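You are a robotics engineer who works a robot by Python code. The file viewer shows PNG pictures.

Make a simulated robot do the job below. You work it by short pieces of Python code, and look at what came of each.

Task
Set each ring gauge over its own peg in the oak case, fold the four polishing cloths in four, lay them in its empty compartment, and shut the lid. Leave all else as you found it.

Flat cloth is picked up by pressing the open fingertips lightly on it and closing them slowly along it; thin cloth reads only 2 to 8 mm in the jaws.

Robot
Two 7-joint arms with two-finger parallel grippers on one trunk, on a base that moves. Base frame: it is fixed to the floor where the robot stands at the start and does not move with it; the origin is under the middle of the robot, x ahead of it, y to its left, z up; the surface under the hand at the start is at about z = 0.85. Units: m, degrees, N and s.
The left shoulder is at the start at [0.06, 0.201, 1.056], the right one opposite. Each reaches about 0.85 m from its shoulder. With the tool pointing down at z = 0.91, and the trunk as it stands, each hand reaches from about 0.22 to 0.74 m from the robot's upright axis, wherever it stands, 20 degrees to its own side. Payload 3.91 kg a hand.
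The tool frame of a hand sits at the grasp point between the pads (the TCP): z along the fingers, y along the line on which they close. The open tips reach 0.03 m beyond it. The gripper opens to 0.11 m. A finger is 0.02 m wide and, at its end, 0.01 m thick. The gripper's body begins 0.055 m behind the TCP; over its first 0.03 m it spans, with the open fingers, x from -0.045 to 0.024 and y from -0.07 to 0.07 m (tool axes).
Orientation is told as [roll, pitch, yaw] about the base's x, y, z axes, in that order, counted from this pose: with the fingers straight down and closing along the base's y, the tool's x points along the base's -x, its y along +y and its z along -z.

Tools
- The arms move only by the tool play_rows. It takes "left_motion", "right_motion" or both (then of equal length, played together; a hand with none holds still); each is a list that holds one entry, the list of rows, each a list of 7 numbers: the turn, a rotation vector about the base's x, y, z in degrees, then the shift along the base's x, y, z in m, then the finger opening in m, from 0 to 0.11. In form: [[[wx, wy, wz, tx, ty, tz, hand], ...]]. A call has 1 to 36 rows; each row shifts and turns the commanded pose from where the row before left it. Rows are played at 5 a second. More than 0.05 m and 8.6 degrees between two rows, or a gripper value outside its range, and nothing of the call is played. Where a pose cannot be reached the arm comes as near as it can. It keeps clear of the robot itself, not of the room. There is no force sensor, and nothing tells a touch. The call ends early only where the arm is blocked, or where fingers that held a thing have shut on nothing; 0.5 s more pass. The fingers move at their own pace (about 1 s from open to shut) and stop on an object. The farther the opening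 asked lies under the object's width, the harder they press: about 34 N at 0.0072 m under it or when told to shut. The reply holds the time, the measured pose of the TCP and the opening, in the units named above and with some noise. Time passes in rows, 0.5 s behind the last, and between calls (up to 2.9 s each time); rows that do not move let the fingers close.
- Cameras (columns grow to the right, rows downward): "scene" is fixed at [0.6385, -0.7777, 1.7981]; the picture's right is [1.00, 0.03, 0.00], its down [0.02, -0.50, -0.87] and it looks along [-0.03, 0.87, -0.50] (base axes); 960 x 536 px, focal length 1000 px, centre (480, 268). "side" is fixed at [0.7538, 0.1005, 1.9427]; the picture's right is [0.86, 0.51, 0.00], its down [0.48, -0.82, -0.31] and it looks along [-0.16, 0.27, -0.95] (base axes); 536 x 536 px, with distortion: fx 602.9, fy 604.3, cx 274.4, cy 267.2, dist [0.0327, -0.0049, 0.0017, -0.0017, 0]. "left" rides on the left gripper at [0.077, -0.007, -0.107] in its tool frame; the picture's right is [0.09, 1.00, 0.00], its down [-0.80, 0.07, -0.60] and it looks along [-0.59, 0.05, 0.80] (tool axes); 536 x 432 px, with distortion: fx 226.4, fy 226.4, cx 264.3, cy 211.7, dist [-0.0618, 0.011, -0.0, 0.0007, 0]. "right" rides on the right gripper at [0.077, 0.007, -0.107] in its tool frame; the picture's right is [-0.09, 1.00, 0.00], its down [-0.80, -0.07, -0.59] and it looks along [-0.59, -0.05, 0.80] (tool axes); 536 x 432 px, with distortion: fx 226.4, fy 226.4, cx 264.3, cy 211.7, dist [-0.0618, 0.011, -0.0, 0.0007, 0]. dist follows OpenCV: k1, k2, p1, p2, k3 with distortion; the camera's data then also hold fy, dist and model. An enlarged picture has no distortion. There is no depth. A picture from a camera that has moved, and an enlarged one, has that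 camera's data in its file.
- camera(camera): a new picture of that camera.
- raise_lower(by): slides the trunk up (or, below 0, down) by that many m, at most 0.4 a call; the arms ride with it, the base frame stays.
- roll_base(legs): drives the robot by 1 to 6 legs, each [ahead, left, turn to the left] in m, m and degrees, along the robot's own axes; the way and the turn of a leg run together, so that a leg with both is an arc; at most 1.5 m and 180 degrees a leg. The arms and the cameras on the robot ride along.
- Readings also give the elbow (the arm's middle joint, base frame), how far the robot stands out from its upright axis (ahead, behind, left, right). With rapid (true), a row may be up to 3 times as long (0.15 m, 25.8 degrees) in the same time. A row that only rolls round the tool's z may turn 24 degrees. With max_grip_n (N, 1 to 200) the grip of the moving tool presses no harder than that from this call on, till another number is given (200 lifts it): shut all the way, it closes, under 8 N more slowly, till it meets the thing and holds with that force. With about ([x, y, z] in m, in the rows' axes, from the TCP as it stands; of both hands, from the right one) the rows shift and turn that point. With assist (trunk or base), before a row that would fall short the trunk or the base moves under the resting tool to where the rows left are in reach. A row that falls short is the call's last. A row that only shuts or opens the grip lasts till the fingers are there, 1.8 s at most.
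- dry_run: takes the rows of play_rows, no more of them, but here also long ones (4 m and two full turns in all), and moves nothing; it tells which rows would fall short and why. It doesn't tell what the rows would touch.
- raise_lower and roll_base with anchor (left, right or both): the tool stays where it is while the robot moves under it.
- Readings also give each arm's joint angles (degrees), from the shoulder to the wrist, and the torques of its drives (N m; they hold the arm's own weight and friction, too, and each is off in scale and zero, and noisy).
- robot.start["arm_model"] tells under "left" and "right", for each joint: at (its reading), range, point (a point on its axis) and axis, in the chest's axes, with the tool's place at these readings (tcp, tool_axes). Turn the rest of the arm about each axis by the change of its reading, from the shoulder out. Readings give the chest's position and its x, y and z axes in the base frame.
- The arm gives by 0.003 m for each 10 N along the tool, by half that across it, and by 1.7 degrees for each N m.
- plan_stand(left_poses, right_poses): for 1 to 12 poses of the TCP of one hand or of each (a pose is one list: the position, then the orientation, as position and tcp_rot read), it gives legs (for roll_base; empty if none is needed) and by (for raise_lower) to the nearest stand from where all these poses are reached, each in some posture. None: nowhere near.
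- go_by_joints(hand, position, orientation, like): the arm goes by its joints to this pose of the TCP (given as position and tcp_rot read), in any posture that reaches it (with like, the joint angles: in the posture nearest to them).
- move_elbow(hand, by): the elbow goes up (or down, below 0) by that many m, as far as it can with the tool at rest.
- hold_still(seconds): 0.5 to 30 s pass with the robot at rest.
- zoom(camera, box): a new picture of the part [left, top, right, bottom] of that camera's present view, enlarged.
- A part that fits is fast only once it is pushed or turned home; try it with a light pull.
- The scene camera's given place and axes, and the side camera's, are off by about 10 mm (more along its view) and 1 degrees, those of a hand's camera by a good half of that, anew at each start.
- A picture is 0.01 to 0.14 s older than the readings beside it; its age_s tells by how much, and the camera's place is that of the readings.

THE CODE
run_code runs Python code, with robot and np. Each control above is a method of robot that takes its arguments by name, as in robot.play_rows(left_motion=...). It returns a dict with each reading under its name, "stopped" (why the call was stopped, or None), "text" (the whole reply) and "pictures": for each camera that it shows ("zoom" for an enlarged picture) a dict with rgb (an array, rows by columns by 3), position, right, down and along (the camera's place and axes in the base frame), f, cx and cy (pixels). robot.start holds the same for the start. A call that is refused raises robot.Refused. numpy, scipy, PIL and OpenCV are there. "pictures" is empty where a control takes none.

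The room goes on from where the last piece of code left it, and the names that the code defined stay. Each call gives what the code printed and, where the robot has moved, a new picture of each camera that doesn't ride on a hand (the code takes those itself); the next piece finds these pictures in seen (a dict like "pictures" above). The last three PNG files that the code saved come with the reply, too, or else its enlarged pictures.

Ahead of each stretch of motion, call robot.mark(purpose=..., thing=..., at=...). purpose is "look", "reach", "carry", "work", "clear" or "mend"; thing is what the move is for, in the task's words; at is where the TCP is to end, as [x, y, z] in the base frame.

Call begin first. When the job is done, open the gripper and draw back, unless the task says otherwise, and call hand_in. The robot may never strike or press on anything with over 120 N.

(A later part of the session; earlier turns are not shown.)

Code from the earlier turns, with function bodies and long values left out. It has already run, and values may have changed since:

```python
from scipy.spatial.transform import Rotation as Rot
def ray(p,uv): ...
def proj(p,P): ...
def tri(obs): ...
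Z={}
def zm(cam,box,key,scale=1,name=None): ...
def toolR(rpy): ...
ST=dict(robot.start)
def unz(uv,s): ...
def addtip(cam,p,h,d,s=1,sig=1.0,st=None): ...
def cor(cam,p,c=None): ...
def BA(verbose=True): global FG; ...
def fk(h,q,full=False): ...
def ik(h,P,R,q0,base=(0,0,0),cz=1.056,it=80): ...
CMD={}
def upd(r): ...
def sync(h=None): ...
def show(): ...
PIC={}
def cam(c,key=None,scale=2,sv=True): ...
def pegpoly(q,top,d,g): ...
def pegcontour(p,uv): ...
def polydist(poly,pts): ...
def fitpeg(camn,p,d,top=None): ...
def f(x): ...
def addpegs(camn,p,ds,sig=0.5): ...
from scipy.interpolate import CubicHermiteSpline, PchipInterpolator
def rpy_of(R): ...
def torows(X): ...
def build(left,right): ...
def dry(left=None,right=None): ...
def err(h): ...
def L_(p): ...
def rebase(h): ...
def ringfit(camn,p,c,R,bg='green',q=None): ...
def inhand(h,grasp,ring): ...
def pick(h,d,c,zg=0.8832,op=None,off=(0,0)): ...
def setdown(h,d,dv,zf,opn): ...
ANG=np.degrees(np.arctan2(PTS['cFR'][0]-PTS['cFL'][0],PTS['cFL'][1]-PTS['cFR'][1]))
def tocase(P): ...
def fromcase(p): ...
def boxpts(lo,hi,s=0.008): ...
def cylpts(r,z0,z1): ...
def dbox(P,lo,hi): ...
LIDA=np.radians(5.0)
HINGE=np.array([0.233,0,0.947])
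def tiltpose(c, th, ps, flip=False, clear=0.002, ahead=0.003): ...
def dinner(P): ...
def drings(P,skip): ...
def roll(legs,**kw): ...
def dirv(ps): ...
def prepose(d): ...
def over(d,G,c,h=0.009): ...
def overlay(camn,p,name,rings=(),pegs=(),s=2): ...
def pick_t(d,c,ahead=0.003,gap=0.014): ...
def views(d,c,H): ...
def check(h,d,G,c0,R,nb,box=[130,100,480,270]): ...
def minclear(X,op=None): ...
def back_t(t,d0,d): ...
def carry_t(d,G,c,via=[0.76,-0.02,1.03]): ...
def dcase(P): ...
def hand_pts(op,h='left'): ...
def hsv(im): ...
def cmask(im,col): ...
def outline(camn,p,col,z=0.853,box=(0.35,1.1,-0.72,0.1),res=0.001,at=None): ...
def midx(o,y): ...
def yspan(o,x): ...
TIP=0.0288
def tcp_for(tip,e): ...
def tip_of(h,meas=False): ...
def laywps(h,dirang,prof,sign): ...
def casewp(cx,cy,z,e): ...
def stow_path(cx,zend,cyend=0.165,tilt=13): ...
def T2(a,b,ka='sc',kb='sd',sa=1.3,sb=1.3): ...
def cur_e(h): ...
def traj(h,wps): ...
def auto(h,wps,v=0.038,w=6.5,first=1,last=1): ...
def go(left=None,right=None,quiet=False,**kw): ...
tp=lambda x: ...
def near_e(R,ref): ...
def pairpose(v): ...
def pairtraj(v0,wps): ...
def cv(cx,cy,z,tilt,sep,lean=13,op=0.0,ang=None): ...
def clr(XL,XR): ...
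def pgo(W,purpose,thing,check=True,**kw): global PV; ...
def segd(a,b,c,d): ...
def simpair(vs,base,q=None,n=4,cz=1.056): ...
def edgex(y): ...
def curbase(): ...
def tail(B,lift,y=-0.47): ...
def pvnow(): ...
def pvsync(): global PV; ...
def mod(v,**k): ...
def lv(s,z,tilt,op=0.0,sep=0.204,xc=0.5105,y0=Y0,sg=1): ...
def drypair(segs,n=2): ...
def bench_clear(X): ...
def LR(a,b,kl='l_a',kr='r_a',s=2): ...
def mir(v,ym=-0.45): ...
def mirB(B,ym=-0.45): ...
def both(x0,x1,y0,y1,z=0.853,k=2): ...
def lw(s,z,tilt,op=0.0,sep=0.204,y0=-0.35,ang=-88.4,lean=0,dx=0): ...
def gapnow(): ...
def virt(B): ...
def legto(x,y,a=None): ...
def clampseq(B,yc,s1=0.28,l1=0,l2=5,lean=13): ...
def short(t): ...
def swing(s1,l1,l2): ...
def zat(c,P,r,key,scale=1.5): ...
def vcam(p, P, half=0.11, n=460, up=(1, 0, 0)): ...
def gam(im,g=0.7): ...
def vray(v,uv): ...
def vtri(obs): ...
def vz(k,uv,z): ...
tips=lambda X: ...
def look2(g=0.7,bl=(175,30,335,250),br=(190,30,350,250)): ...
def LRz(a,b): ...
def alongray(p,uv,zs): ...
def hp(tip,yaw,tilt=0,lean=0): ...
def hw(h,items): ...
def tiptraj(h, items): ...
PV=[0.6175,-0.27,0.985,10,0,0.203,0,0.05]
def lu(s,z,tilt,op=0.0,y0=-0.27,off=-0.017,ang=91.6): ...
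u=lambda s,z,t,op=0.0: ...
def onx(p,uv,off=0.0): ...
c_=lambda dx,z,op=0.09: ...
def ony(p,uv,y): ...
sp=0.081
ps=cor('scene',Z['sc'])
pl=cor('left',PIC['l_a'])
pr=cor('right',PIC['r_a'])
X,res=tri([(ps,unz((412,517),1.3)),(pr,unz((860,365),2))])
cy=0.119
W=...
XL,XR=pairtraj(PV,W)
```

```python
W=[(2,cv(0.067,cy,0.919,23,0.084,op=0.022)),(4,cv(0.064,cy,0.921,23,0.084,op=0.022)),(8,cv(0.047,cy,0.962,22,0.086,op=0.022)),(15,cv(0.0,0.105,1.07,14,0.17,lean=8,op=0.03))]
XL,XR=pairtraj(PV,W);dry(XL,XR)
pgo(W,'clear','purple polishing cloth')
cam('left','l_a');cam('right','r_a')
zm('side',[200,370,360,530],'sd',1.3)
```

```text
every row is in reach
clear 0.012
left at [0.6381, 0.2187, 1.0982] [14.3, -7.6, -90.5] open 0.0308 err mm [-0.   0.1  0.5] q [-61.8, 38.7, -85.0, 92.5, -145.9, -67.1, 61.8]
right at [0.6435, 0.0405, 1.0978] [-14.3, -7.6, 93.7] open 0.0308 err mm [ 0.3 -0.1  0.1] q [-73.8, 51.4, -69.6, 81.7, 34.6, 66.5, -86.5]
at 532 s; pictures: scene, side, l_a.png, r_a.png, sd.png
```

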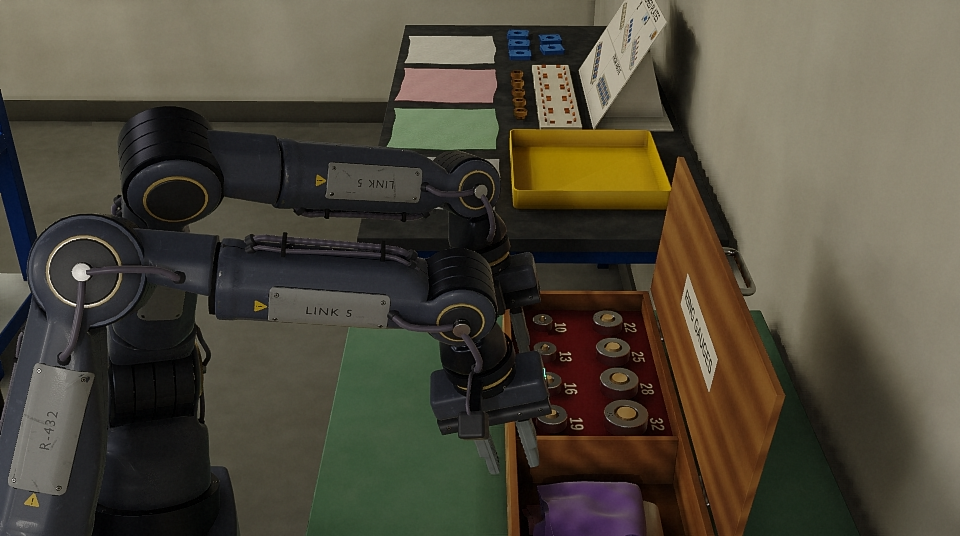

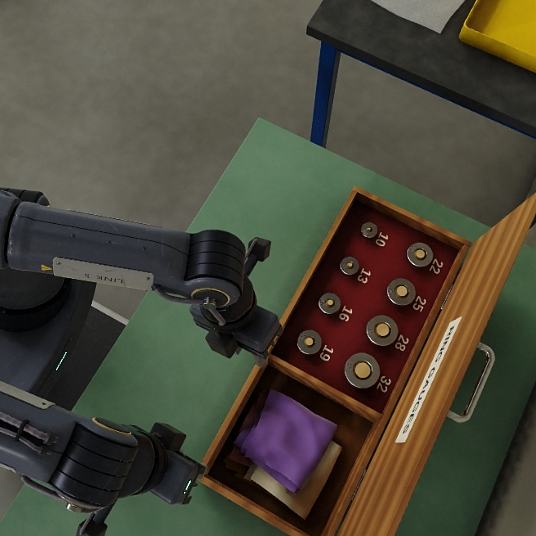

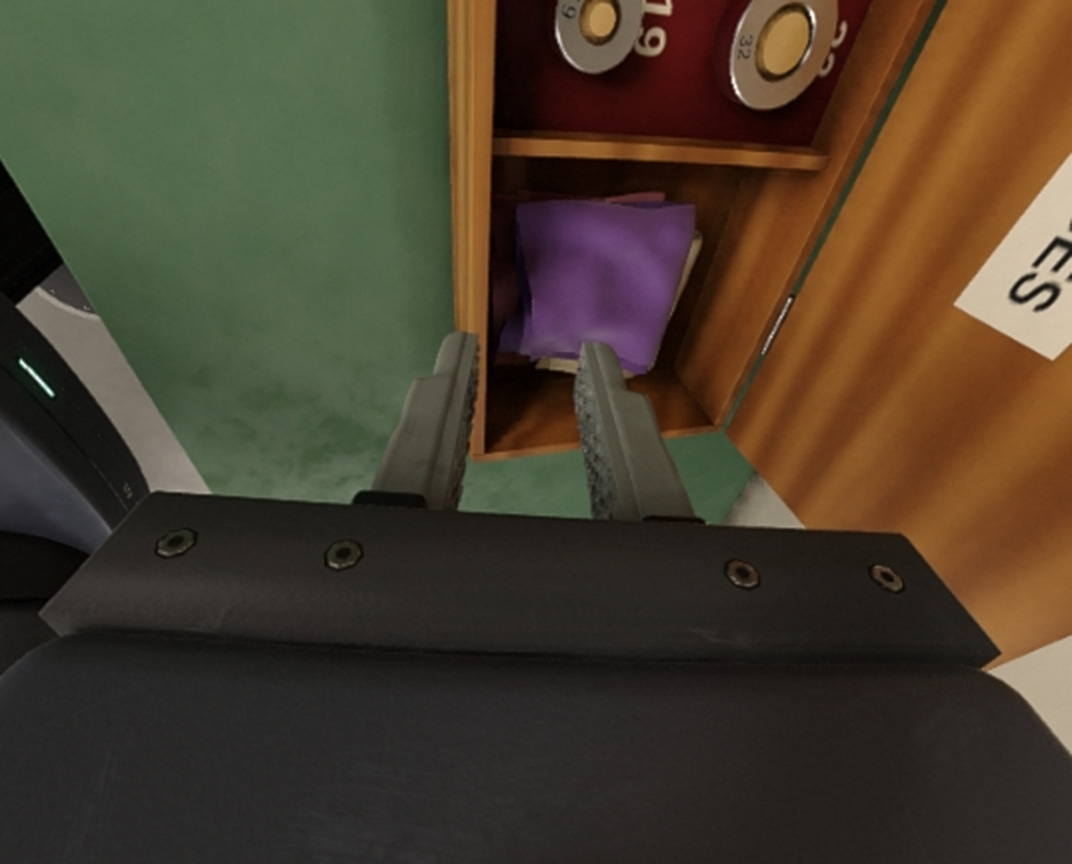

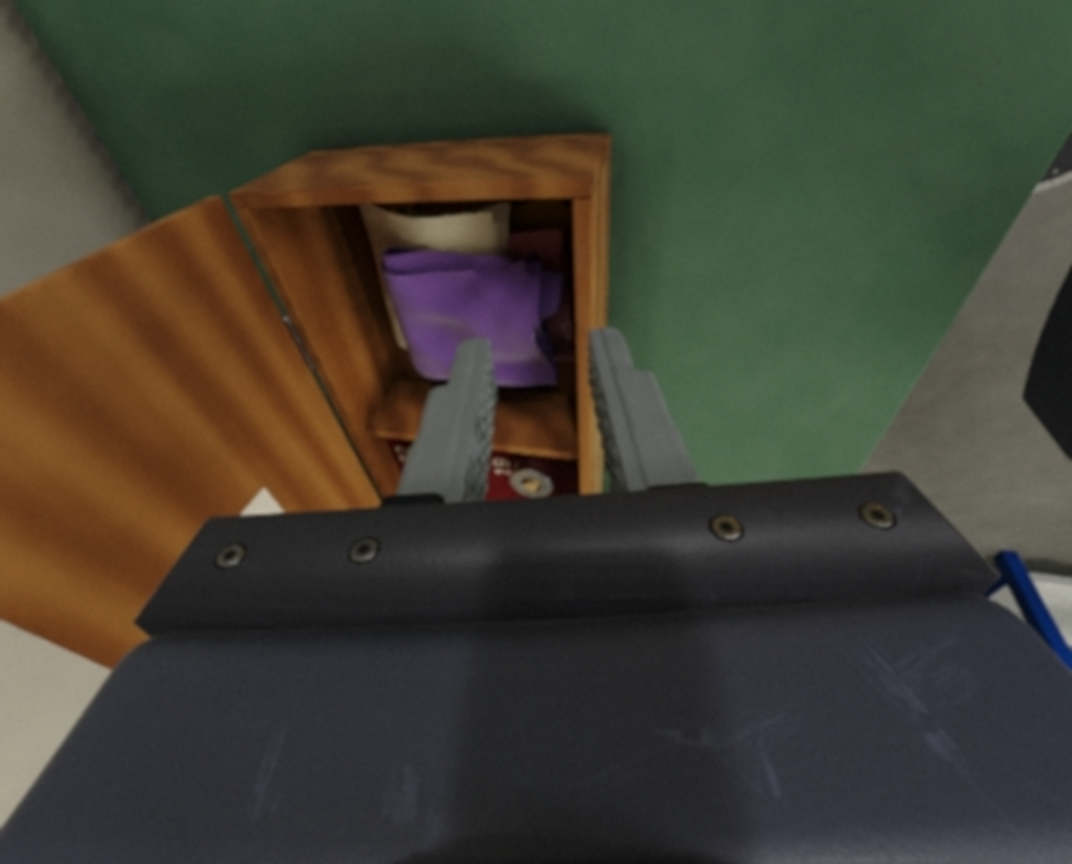

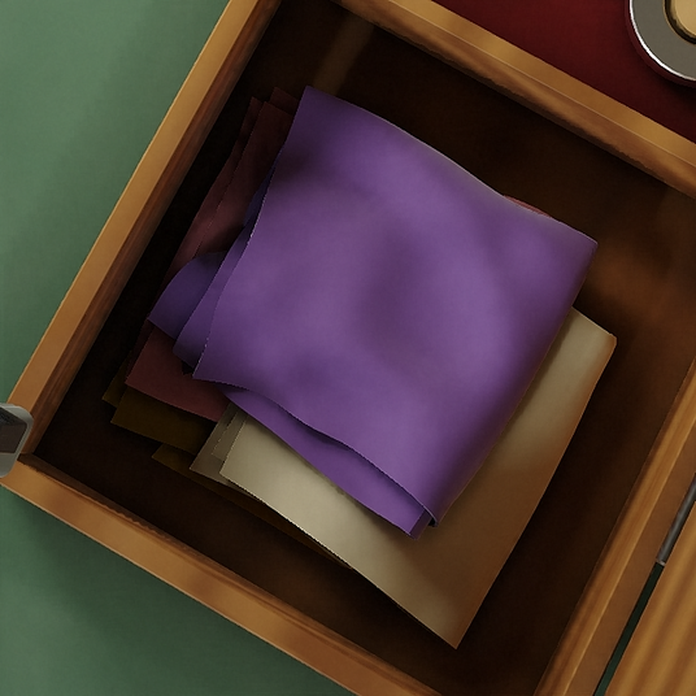

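```python
pl=cor('left',PIC['l_a']);pr=cor('right',PIC['r_a']);pd=cor('side',Z['sd'])
for n,d,l,r in [('top corner',(195,377),(530,358),(528,262)),('2nd',(175,350),(520,350),(547,264)),('3rd',(150,318),(501,349),(562,273)),('crease near',(307,86),(517,202),(557,384)),('fold left',(597,241),(695,205),(415,372)),('fold right',(436,523),(652,368),(384,268))]:
    X,res=tri([(pd,unz(d,1.3)),(pl,unz(l,2)),(pr,unz(r,2))]);print(n,np.round(tocase(X),3),res)
zm('right',[180,90,310,210],'zr',1.4)
zm('side',[430,310,536,450],'hs',1.3)
zm('scene',[680,220,800,320],'hc',1.3)
```

```text
top corner [0.053 0.065 0.898] [[1.6, -3.2], [-0.6, 0.4], [-0.7, -0.8]]
2nd [0.043 0.07  0.893] [[3.8, -1.3], [-2.5, 0.6], [-1.9, -0.2]]
3rd [0.029 0.075 0.896] [[3.3, 0.1], [-0.9, 0.5], [0.0, -0.1]]
crease near [0.038 0.182 0.889] [[2.9, -2.1], [0.3, 1.1], [0.7, -0.3]]
fold left [0.168 0.181 0.891] [[6.6, 5.2], [1.1, 1.7], [3.4, 0.7]]
fold right [0.155 0.062 0.918] [[-2.4, -2.1], [0.2, -0.4], [-1.0, -0.5]]
at 532 s; pictures: zr.png, hs.png, hc.png
```

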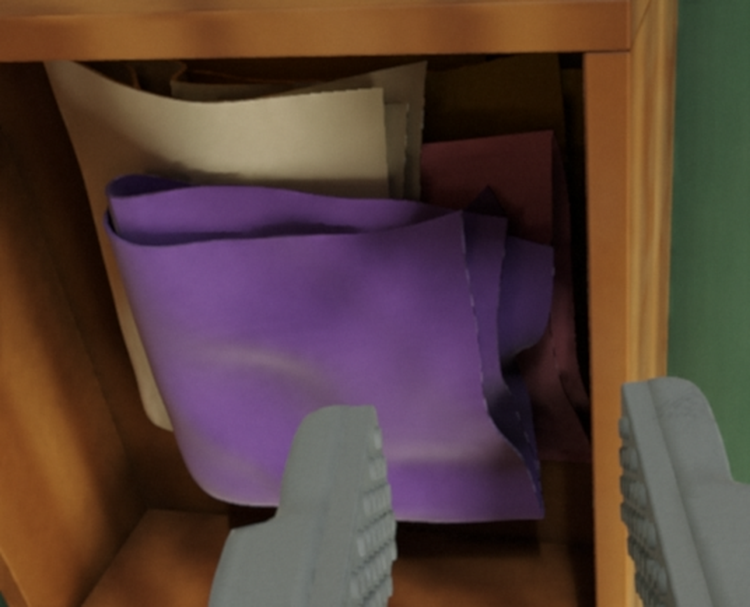

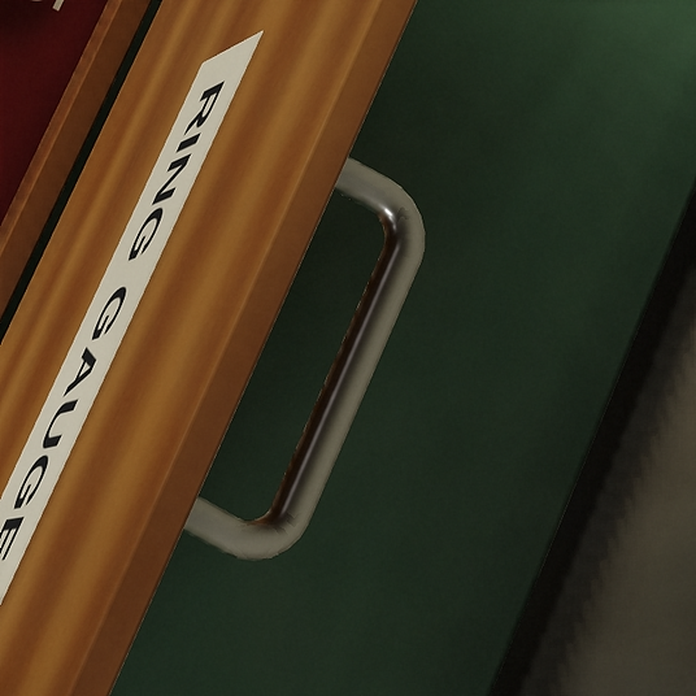

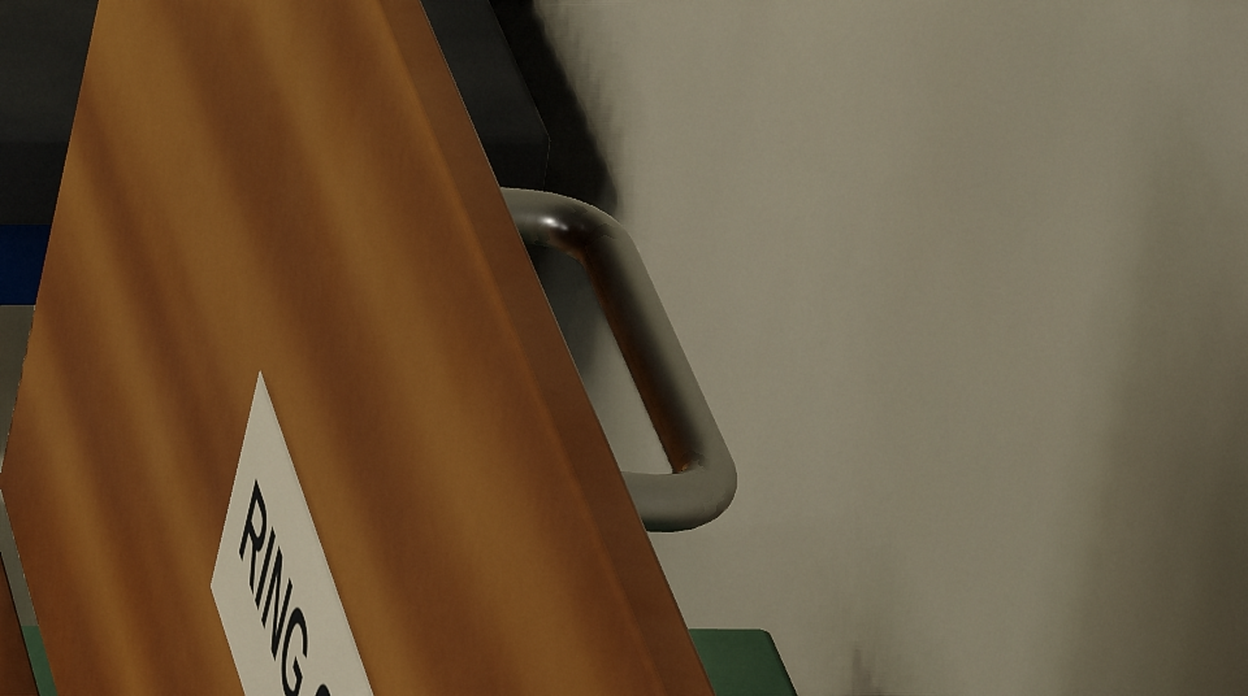

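```python
ps=cor('scene',Z['hc']);pd=cor('side',Z['hs'])
Hs=[]
for n,s,d in [('far',(590,217),(414,211)),('near',(719,502),(272,553))]:
    X,res=tri([(ps,unz(s,1.3)),(pd,unz(d,1.3))]);print(n,np.round(X,4),np.round(tocase(X),4),res);Hs.append(X)
print(HINGE,LIDA)
# lid's top edges, as lines along case-y: meet the two planes of sight
def line_xz(obs):
    A=[];b=[]
    for p,uvs in obs:
        o=tocase(np.array(p['position']));ds=[tocase(np.array(p['position'])+np.array(ray(p,uv)).reshape(-1))-o for uv in uvs]
        for d in ds:
            n=np.array([d[2],-d[0]]);n/=np.linalg.norm(n);A.append(n);b.append(n@o[[0,2]])
    x,*_=np.linalg.lstsq(np.array(A),np.array(b),rcond=None);return np.round(x,4),np.round(np.array(A)@x-b,4)
print('outer top edge',line_xz([(ps,[unz((420,0),1.3),unz((715,695),1.3)]),(pd,[unz((417,0),1.3),unz((108,695),1.3)])]))
print('inner top edge',line_xz([(ps,[unz((382,10),1.3),unz((668,690),1.3)]),(pd,[unz((380,10),1.3),unz((70,690),1.3)])]))
print('bar dia',np.linalg.norm(np.array([38,16]))/1.3/Z['hs']['f']*np.linalg.norm(Hs[0]-pd['position']))
print(robot.hold_still.__doc__ if False else '')
print({k:v for k,v in ST.items() if 'stand' in k or 'out' in k or 'elbow' in k})
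print(ST.keys())
```

```text
far [0.9291 0.3669 1.1507] [0.2881 0.3339 1.1507] [[0.4, -0.0], [-0.2, -0.2]]
near [0.9331 0.2681 1.1504] [0.2893 0.2351 1.1504] [[2.6, -0.1], [-1.5, -1.1]]
[0.233 0.    0.947] 0.08726646259971647
outer top edge (array([0.263 , 1.1725]), array([-0.0001,  0.0001, -0.0001,  0.0001]))
inner top edge (array([0.2546, 1.1744]), array([-0.0005,  0.0005,  0.0005, -0.0005]))
bar dia 0.011643953791632146

{'left_elbow': [0.309, 0.12, 1.369], 'right_elbow': [0.287, -0.033, 1.342], 'stands out': [0.53, 0.29, 0.33, 0.29], "left joints allow a turn about the tool's z of": [240.0, -20.0], "right joints allow a turn about the tool's z of": [50.0, -120.0]}
dict_keys(['stopped', 'text', 'time', 'left_position', 'left_tcp_rot', 'left_opening', 'left_joint angles', 'left_joint torques', 'left_elbow', 'right_position', 'right_tcp_rot', 'right_opening', 'right_joint angles', 'right_joint torques', 'right_elbow', 'trunk travel left (down, up)', 'robot x, y, heading', 'stands out', 'chest position', 'chest axes', 'pictures', 'arm_model', "left joints allow a turn about the tool's z of", "right joints allow a turn about the tool's z of", 'stopped in leg 2', 'stopped in row 19 (left hand)'])
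at 532 s; pictures: none, as the robot has not moved
```

```python
zm('left',[360,130,420,195],'hl',1.2);zm('right',[120,140,185,205],'hr',1.2)
PIV=np.array([0.2308,0.9455]);BAR=np.array([0.2887,1.1505]);HY=0.2845
RB=np.linalg.norm(BAR-PIV);A0=np.degrees(np.arctan2(BAR[1]-PIV[1],-(BAR[0]-PIV[0])));TH0=95.7
print(RB,A0)
def barat(th):
    a=np.radians(A0-TH0+th);return np.array(fromcase([PIV[0]-RB*np.cos(a),HY,PIV[1]+RB*np.sin(a)]))
def lidpose(th,tilt,d=0.013,lean=0,h='left',dx=0.0):
    T=Rot.from_euler('z',ANG,degrees=True).as_matrix()@Rot.from_euler('y',-tilt,degrees=True).as_matrix()
    R=T@toolR([0,-lean,-90 if h=='left' else 90]);tip=barat(th)+d*R[:,2]+dx*T[:,0]
    return tip-TIP*R[:,2],R
print(np.round(barat(TH0),4),np.round(barat(0),4),tocase(barat(0)))
print(ST['trunk travel left (down, up)'])
```

```text
0.21301974086924438 105.77175046680506
[0.931  0.3175 1.1505] [0.6635 0.3098 0.9828] [0.0211 0.2845 0.9828]
[-0.501, 0.089]
at 532 s; pictures: hl.png, hr.png
```

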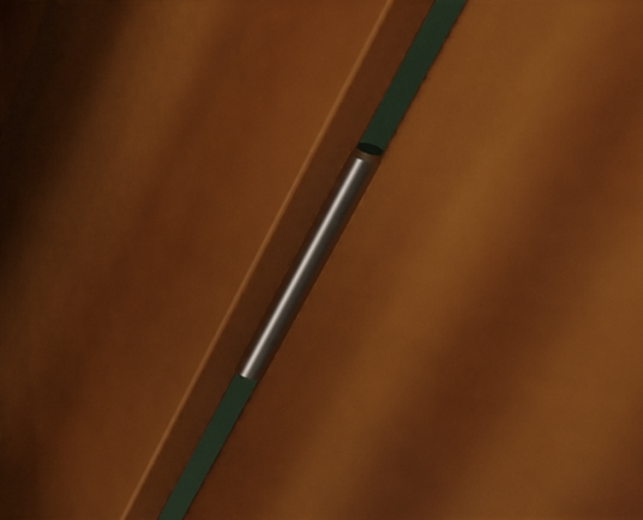

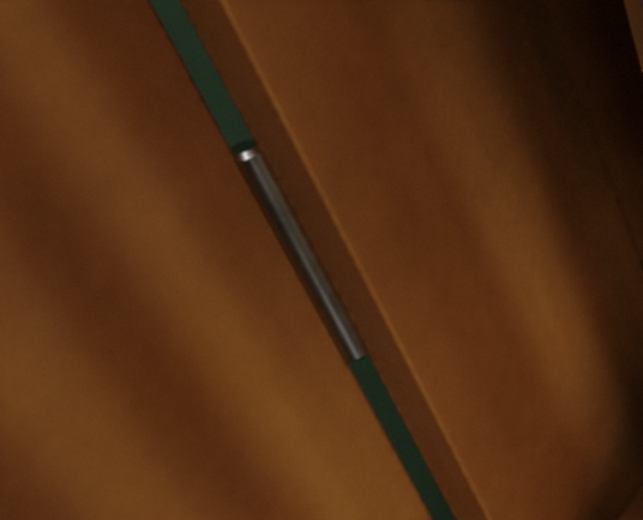

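```python
pl=cor('left',Z['hl']);pr=cor('right',Z['hr'])
for l,r in [((370,150),(358,359)),((247,378),(245,151))]:
    X,res=tri([(pl,unz(l,1.2)),(pr,unz(r,1.2))]);print('pin',np.round(tocase(X),4),res)
def pose_list(P,R): return L_(np.r_[P,rpy_of(R)])
for h in ('left','right'):
  for lean in (0,20,-20):
    ps_=[lidpose(TH0,0,d=-0.03,lean=lean,h=h),lidpose(TH0,0,lean=lean,h=h),lidpose(60,20,lean=lean,h=h),lidpose(30,35,lean=lean,h=h),lidpose(0,45,lean=lean,h=h)]
    try:
        r=robot.plan_stand(**{h+'_poses':[pose_list(*p) for p in ps_]});print(h,lean,r['text'][:400])
    except Exception as e: print(h,lean,'ERR',e)
```

```text
pin [0.2334 0.1396 0.9457] [[0.5, 0.2], [0.4, -0.2]]
pin [0.2331 0.089  0.9461] [[0.6, 0.2], [0.6, -0.2]]
left 0 legs: None
by: None
left 20 legs: None
by: None
left -20 legs: [[0.225, -0.075, 0.0], [0.0, 0.0, -30.0]]
by: -0.1
right 0 legs: None
by: None
right 20 legs: None
by: None
right -20 legs: None
by: None
at 532 s; pictures: scene, side
```

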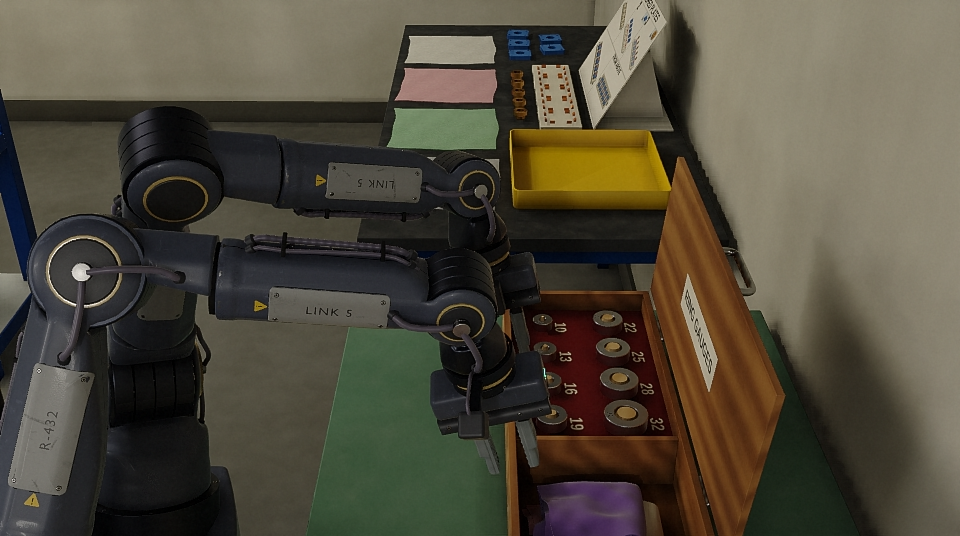

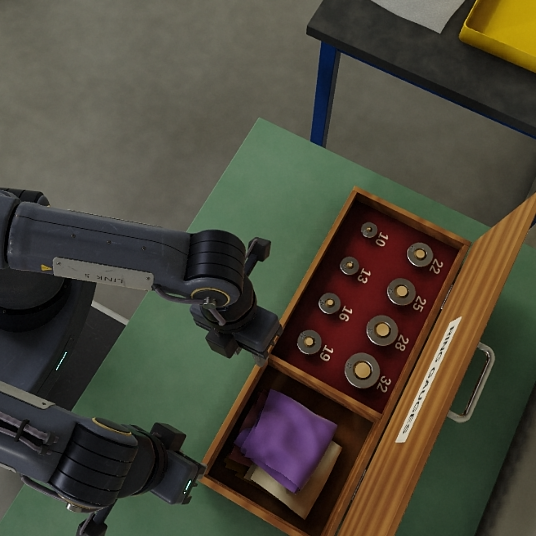

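```python
PIV=np.array([0.2333,0.946]);TH0=95.3
def rotp(p,th):
    a=np.radians(TH0-th);v=np.array(p)-PIV;return PIV+np.array([[np.cos(a),-np.sin(a)],[np.sin(a),np.cos(a)]])@v
E2=np.array([0.263,1.1745]);E1=np.array([0.2546,1.1757]);BAR=np.array([0.2887,1.152])
print('closed',rotp(E1,0),rotp(E2,0),rotp(BAR,0))
def an(t): t=np.radians(t);return np.array([np.sin(t),-np.cos(t)]),np.array([np.cos(t),np.sin(t)])
def hv_pose(h,v):
    # v: case x,y,z of the tips, tilt, outward lean, opening
    s=1 if h=='left' else -1
    R=Rot.from_euler('z',ANG,degrees=True).as_matrix()@Rot.from_euler('y',-v[3],degrees=True).as_matrix()@toolR([0,-v[4],-90*s])
    return np.array(fromcase(list(v[:3])))-TIP*R[:,2],R
def htraj(h,v0,W,dense=False):
    t=np.array([0]+[w[0] for w in W],float);V=np.array([v0]+[w[1] for w in W],float)
    d=PchipInterpolator(t,V).derivative()(t);d[0]*=0.3;d[-1]=0
    N=int(t[-1]);S=CubicHermiteSpline(t,V,d)(np.arange(N+1));S[:,5]=np.interp(np.arange(N+1),t,V[:,5])
    e=cur_e(h);X=[]
    for v in S:
        P,R=hv_pose(h,v);e=near_e(R,e);X.append(np.r_[P,e,v[5]])
    return np.array(X)
HV={h:list(tocase(tip_of(h)))+[14,8,0.03] for h in ('left','right')}
for h in HV:
    P,R=hv_pose(h,HV[h]);print(h,np.round(HV[h],3),np.round(P-CMD[h][0],4),np.degrees(Rot.from_matrix(R@CMD[h][1].T).magnitude()))
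def fork(th,tilt,op,gap=0.0,s=0.02,cy=0.05,lean=20):
    a,n=an(tilt);T=rotp(E2,th)+s*a-(op/2-gap)*n;return [T[0],cy,T[1],tilt,lean,op]
def grab(th,tilt,op,d=0.013,lean=0):
    a,n=an(tilt);T=rotp(BAR,th)+d*a;return [T[0],HY,T[1],tilt,lean,op]
for tilt,lean in [(45,20),(50,20),(50,15),(45,25)]:
    pre=fork(TH0,tilt,0.06,0.008,s=-0.025,lean=lean);fk_=fork(TH0,tilt,0.06,0.005,lean=lean)
    XR=htraj('right',HV['right'],[(12,pre),(16,fk_)])
    XL=htraj('left',HV['left'],[(12,grab(35,30,0.035,d=-0.055)),(16,grab(35,30,0.035,d=-0.055))])
    print(tilt,lean,np.round(pre,3),np.round(fk_,3));dry(XL,XR)
```

```text
closed [0.0026 0.946 ] [0.003  0.9545] [0.0231 0.9821]
left [ 0.    0.19  1.07 14.    8.    0.03] [ 0. -0.  0.] 6.525187678992853e-15
right [ 0.    0.02  1.07 14.    8.    0.03] [0. 0. 0.] 3.986729375854326e-14
45 20 [ 0.23   0.05   1.177 45.    20.     0.06 ] [ 0.259  0.05   1.143 45.    20.     0.06 ]
every row is in reach
50 20 [ 0.23   0.05   1.174 50.    20.     0.06 ] [ 0.262  0.05   1.142 50.    20.     0.06 ]
every row is in reach
50 15 [ 0.23   0.05   1.174 50.    15.     0.06 ] [ 0.262  0.05   1.142 50.    15.     0.06 ]
every row is in reach
45 25 [ 0.23   0.05   1.177 45.    25.     0.06 ] [ 0.259  0.05   1.143 45.    25.     0.06 ]
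every row is in reach
at 532 s; pictures: scene, side
```

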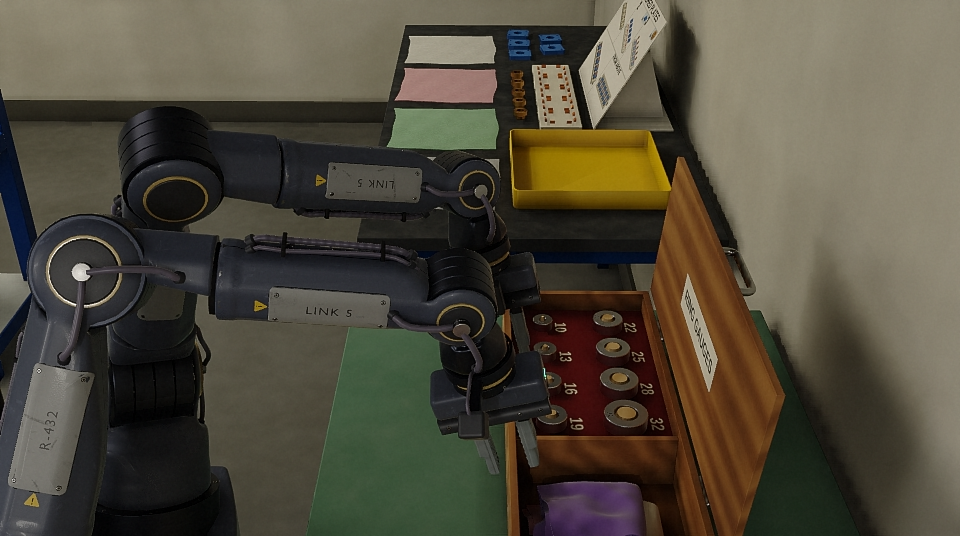

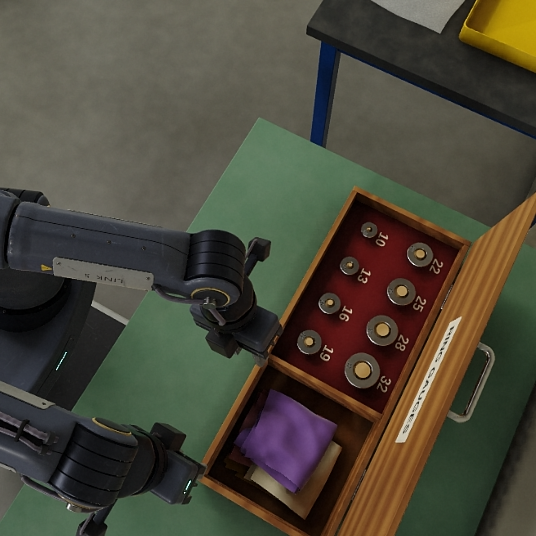

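```python
def dryseq(seq):
    rows={'left':[],'right':[]};last={h:(CMD[h][0].copy(),CMD[h][1].copy()) for h in rows}
    for vl,vr in seq:
        for h,v in(('left',vl),('right',vr)):
            P,R=hv_pose(h,v);rows[h].append(L_(np.r_[np.degrees(Rot.from_matrix(R@last[h][1].T).as_rotvec()),P-last[h][0]])+[0.03]);last[h]=(P,R)
    return robot.dry_run(left_motion=[rows['left']],right_motion=[rows['right']])['text']
def fingerpts(v):
    a,n=an(v[3]);T=np.array([v[0],v[2]])
    return np.array([T+sg*(v[5]/2+k)*n-s*a for sg in(-1,1) for k,s in((0,0),(0.011,0),(0.015,0.027),(0.015,0.084))]+[T+sg*0.07*n-0.084*a for sg in(-1,1)])
THH=35
WAIT=grab(THH,35,0.03,d=-0.052)
print('wait',np.round(WAIT,3),'radii',np.round(np.linalg.norm(fingerpts(WAIT)-PIV,axis=1),3))
def off_lid(v,th):
    # height of the finger corners over the lid's outer face, and place along it
    a=np.radians(th);u_=np.array([-np.cos(a),np.sin(a)]);w=np.array([np.sin(a),np.cos(a)]);p=fingerpts(v)-PIV
    return np.round(np.c_[p@u_,p@w-0.0085],3)
print(off_lid(grab(THH,35,0.03),THH).T);print(off_lid(grab(0,60,0.03),0).T)
for lean in (0,10,15):
    seq=[(WAIT,fork(TH0,48,0.06,0.008,s=-0.025,lean=lean)),(WAIT,fork(TH0,48,0.06,0.005,lean=lean))]
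    seq+=[(WAIT,fork(th,48+(TH0-th)*7/60,0.03,lean=lean)) for th in (85,70,55,45,THH)]
    RO=fork(THH,55,0.03,s=-0.07,lean=lean);RO2=[-0.08,0.02,1.12,40,10,0.03]
    seq+=[(grab(THH,35,0.03),fork(THH,55,0.03,lean=lean)),(grab(THH,35,0.03),RO)]+[(grab(th,35+(THH-th)*25/THH,0.03),RO2) for th in (25,12,0)]+[(grab(0,60,0.03,d=-0.08),RO2)]
    print(lean,dryseq(seq)[:900])
```

```text
wait [ 0.052  0.284  1.139 35.     0.     0.03 ] radii [0.267 0.27  0.297 0.353 0.263 0.262 0.289 0.346 0.362 0.347]
[[ 0.203  0.207  0.234  0.287  0.193  0.189  0.213  0.267  0.301  0.253]
 [ 0.009 -0.001  0.004  0.024  0.037  0.048  0.061  0.08  -0.014  0.118]]
[[ 0.206  0.212  0.237  0.287  0.191  0.186  0.207  0.257  0.307  0.237]
 [ 0.008 -0.001  0.009  0.037  0.034  0.044  0.061  0.089  0.003  0.124]]
0 every row is in reach
10 every row is in reach
15 every row is in reach
at 532 s; pictures: scene, side
```

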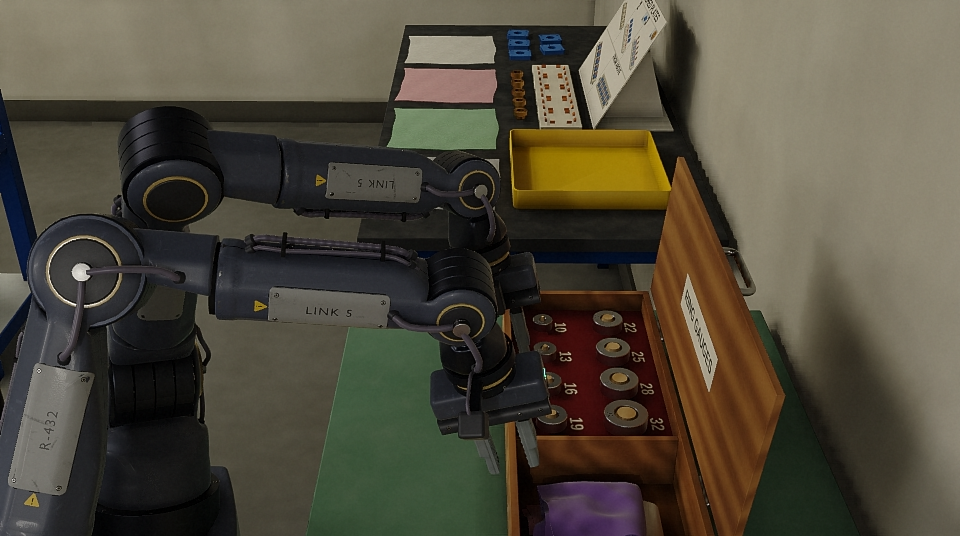

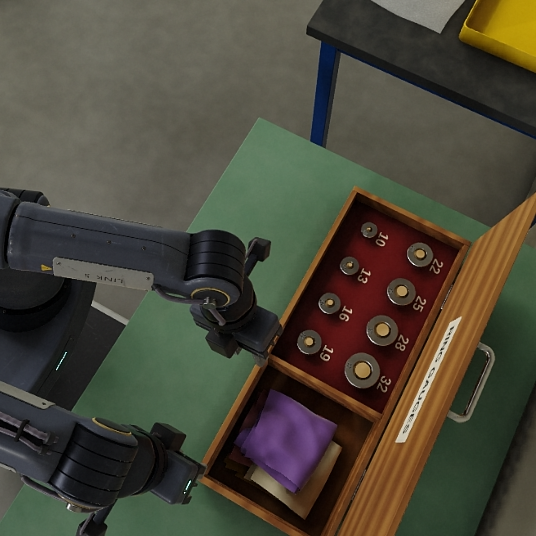

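```python
def hgo(WL,WR,purpose,thing,at='right',**kw):
    X={}
    for h,W in(('left',WL),('right',WR)):
        if W: X[h]=htraj(h,HV[h],W)
    robot.mark(purpose=purpose,thing=thing,at=L_(X[at if at in X else list(X)[0]][-1,:3]))
    for h,W in(('left',WL),('right',WR)):
        if W: HV[h]=list(W[-1][1])
    return go(X.get('left'),X.get('right'),**kw)
LN=8
WAIT=grab(THH,43,0.022,d=-0.045);print(np.round(np.linalg.norm(fingerpts(WAIT)-PIV,axis=1),3))
pre=fork(TH0,48,0.06,0.008,s=-0.02,lean=LN)
WR=[(7,[0.11,0.037,1.168,33,LN,0.05]),(13,pre)];WL=[(13,WAIT)]
XL=htraj('left',HV['left'],WL);XR=htraj('right',HV['right'],WR);dry(XL,XR)
print(np.round(fingerpts(pre),3).T)
hgo(WL,WR,'reach','the lid of the oak case')
cam('right','r_a');cam('left','l_a')
```

```text
[0.259 0.26  0.287 0.344 0.258 0.259 0.286 0.343 0.351 0.348]
every row is in reach
[[0.213 0.206 0.183 0.141 0.253 0.261 0.243 0.201 0.124 0.218]
 [1.149 1.141 1.156 1.194 1.194 1.202 1.223 1.261 1.176 1.28 ]]
left at [0.6739, 0.3104, 1.1503] [43.1, 0.0, -88.4] open 0.0217 err mm [-0.   0.3  0.1] q [-68.6, 28.7, -94.9, 99.9, -139.0, -37.8, 45.2]
right at [0.8615, 0.0769, 1.1901] [-48.4, -5.4, 97.5] open 0.0597 err mm [ 0.1  0.  -0.5] q [-50.5, 65.4, -68.7, 39.9, 38.8, 51.7, -83.0]
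at 535 s; pictures: scene, side, r_a.png, l_a.png
```

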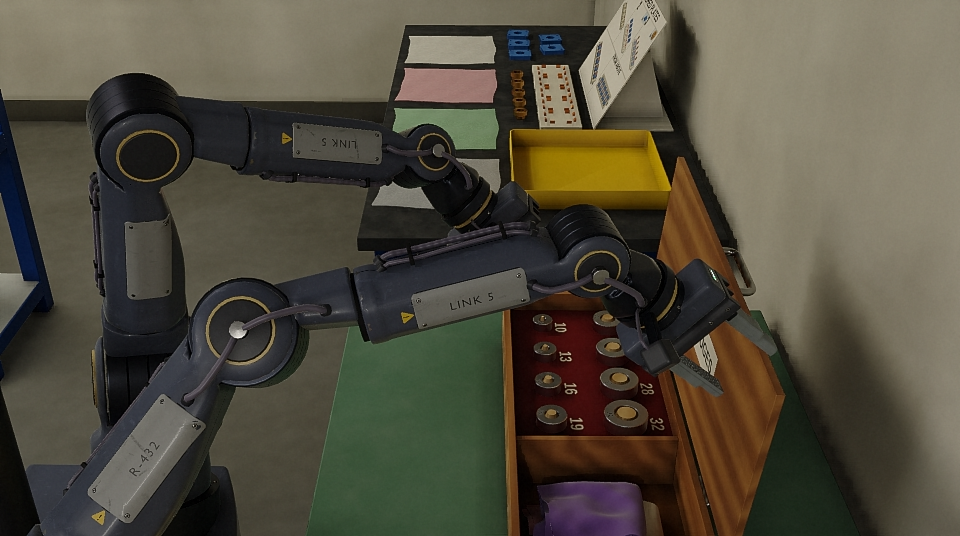

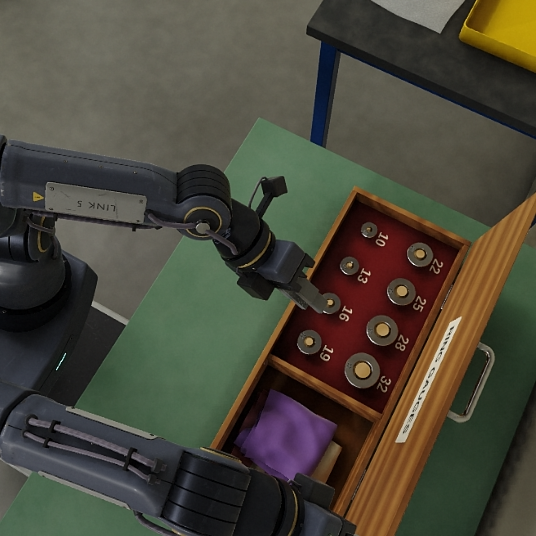

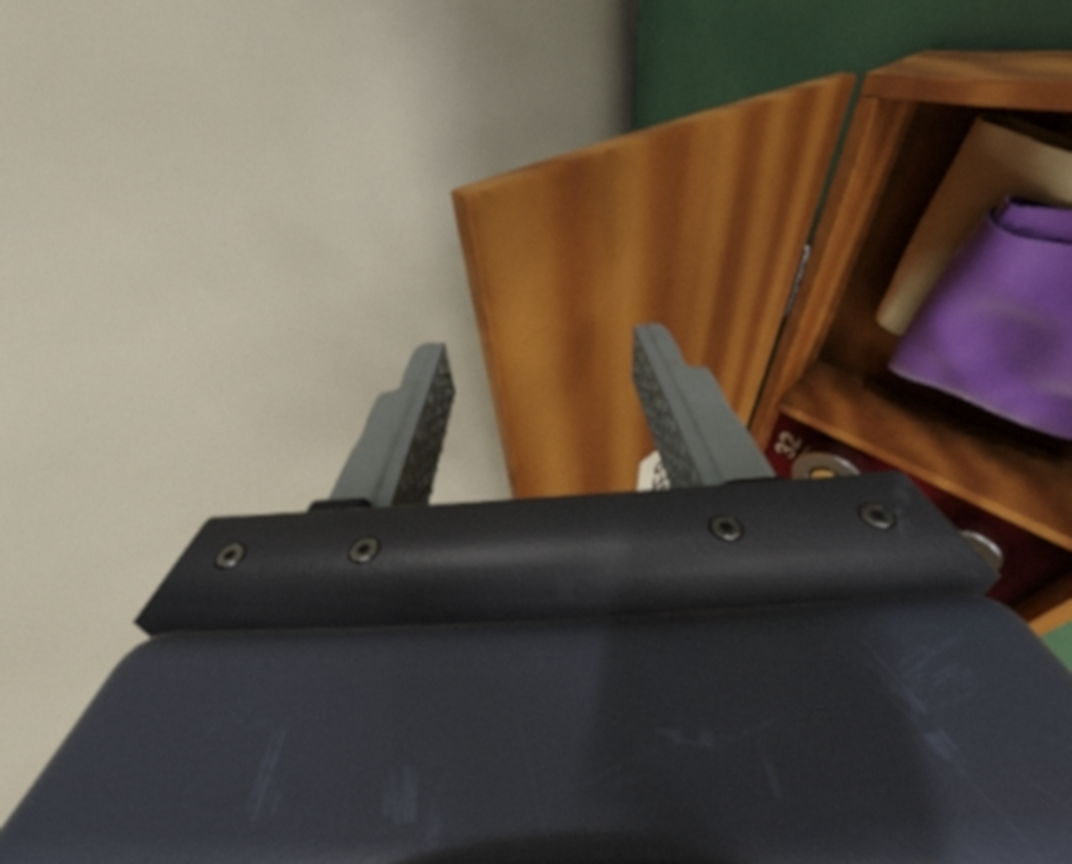

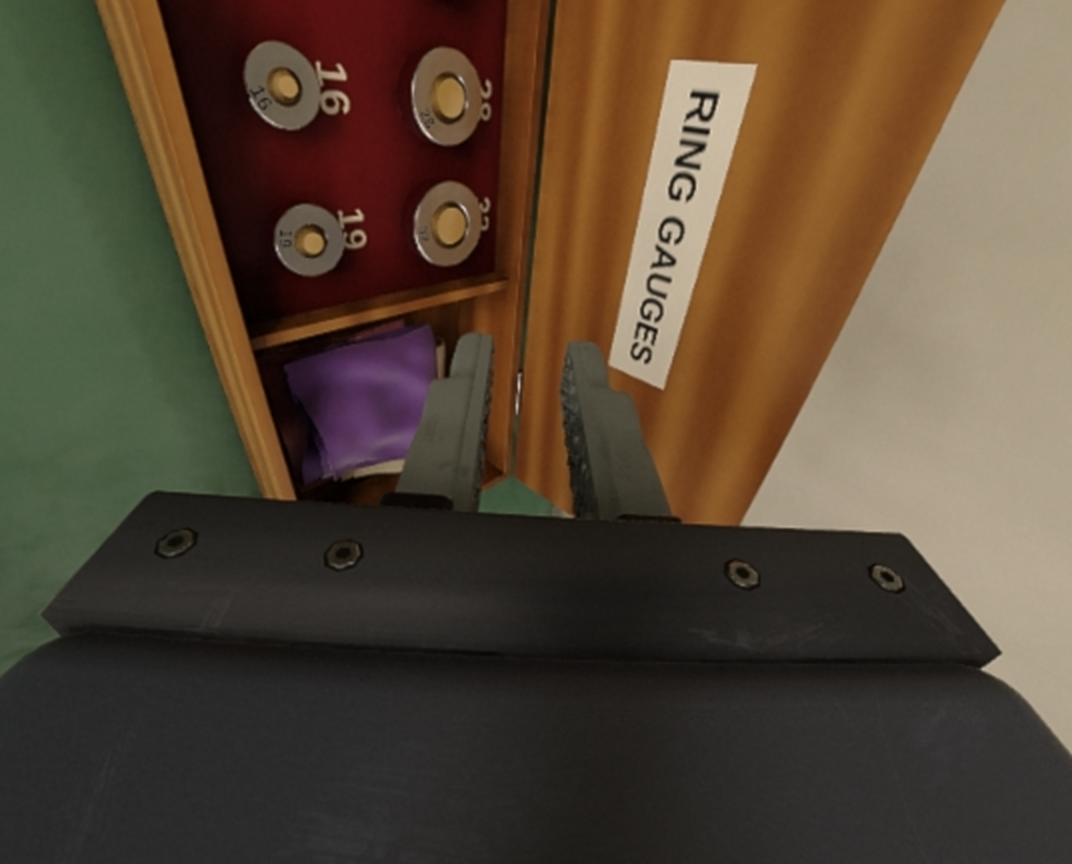

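```python
pl=cor('left',PIC['l_a']);pr=cor('right',PIC['r_a'])
print('inner top edge',line_xz([(pr,[unz((463,200),2),unz((517,495),2)]),(pl,[unz((1005,2),2),unz((742,522),2)])]))
for n,E in(('E1',E1),('E2',E2)):
    print(n,[np.round(proj(pr,np.array(fromcase([E[0],y,E[1]])))*2) for y in (0,0.05,0.1)],[np.round(proj(pl,np.array(fromcase([E[0],y,E[1]])))*2) for y in (0.35,0.25,0.1)])
zm('right',[195,80,290,200],'zr',1.3)
```

```text
inner top edge (array([0.2562, 1.1766]), array([-0.0002,  0.0002, -0.0003,  0.0003]))
E1 [array([468., 197.]), array([493., 344.]), array([511., 440.])] [array([916., 173.]), array([825., 358.]), array([736., 528.])]
E2 [array([454., 191.]), array([482., 334.]), array([500., 429.])] [array([917., 172.]), array([827., 353.]), array([739., 521.])]
at 535 s; pictures: zr.png
```

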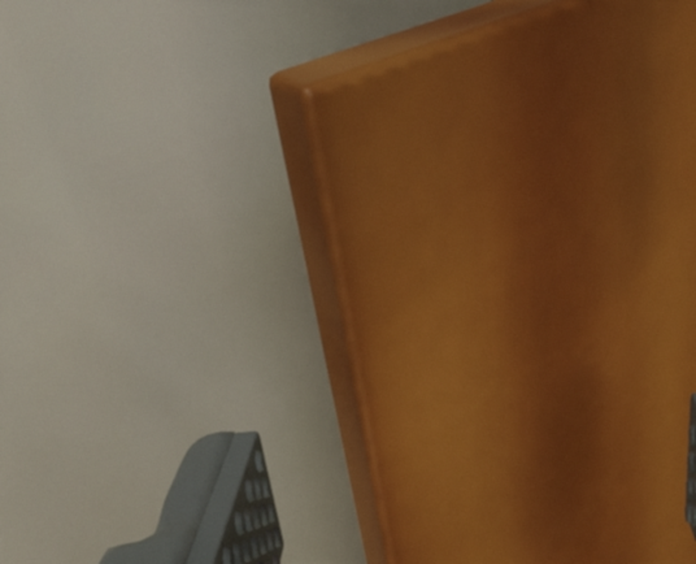

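```python
E1=np.array([0.2555,1.1762]);E2=np.array([0.264,1.175]);BAR=np.array([0.2895,1.1525])
f_=lambda th,t,op,gap=0.0: fork(th,t,op,gap,lean=LN)
WR=[(4,f_(TH0,48,0.056,0.004)),(6,f_(94,48,0.05)),(9,f_(88,48,0.041)),(12,f_(79,49,0.033)),(15,f_(68,50,0.026)),(18,f_(56,52,0.02)),(21,f_(44,54,0.0165)),(25,f_(THH,55,0.0135))]
XR=htraj('right',HV['right'],WR);dry(None,XR)
hgo(None,WR,'work','shut the lid of the oak case')
show();cam('right','r_a');cam('left','l_a')
```

```text
every row is in reach
right at [0.6879, 0.0722, 1.0845] [-55.5, -4.5, 98.2] open 0.0129 err mm [-0.1  0.3 -1. ] q [-83.7, 54.5, -65.3, 101.6, 41.3, 8.8, -93.0]
left [0.674, 0.3104, 1.1504] [43.2, 0.0, -88.4] 0.0217 q [-68.4, 28.7, -94.6, 99.8, -138.9, -37.8, 45.2] tq [-3.2, -2.54, -1.54, -6.08, 0.33, 0.57, -0.02]
right [0.6879, 0.0722, 1.0845] [-55.5, -4.5, 98.2] 0.0129 q [-83.7, 54.5, -65.3, 101.6, 41.3, 8.8, -93.0] tq [-3.32, -12.47, -4.58, -7.15, -0.02, -1.49, -0.06]
base [0.1539, -0.0021, 1.6] chest [0.1539, -0.0003, 1.0569] t 540.8 stopped None
at 541 s; pictures: scene, side, r_a.png, l_a.png
```

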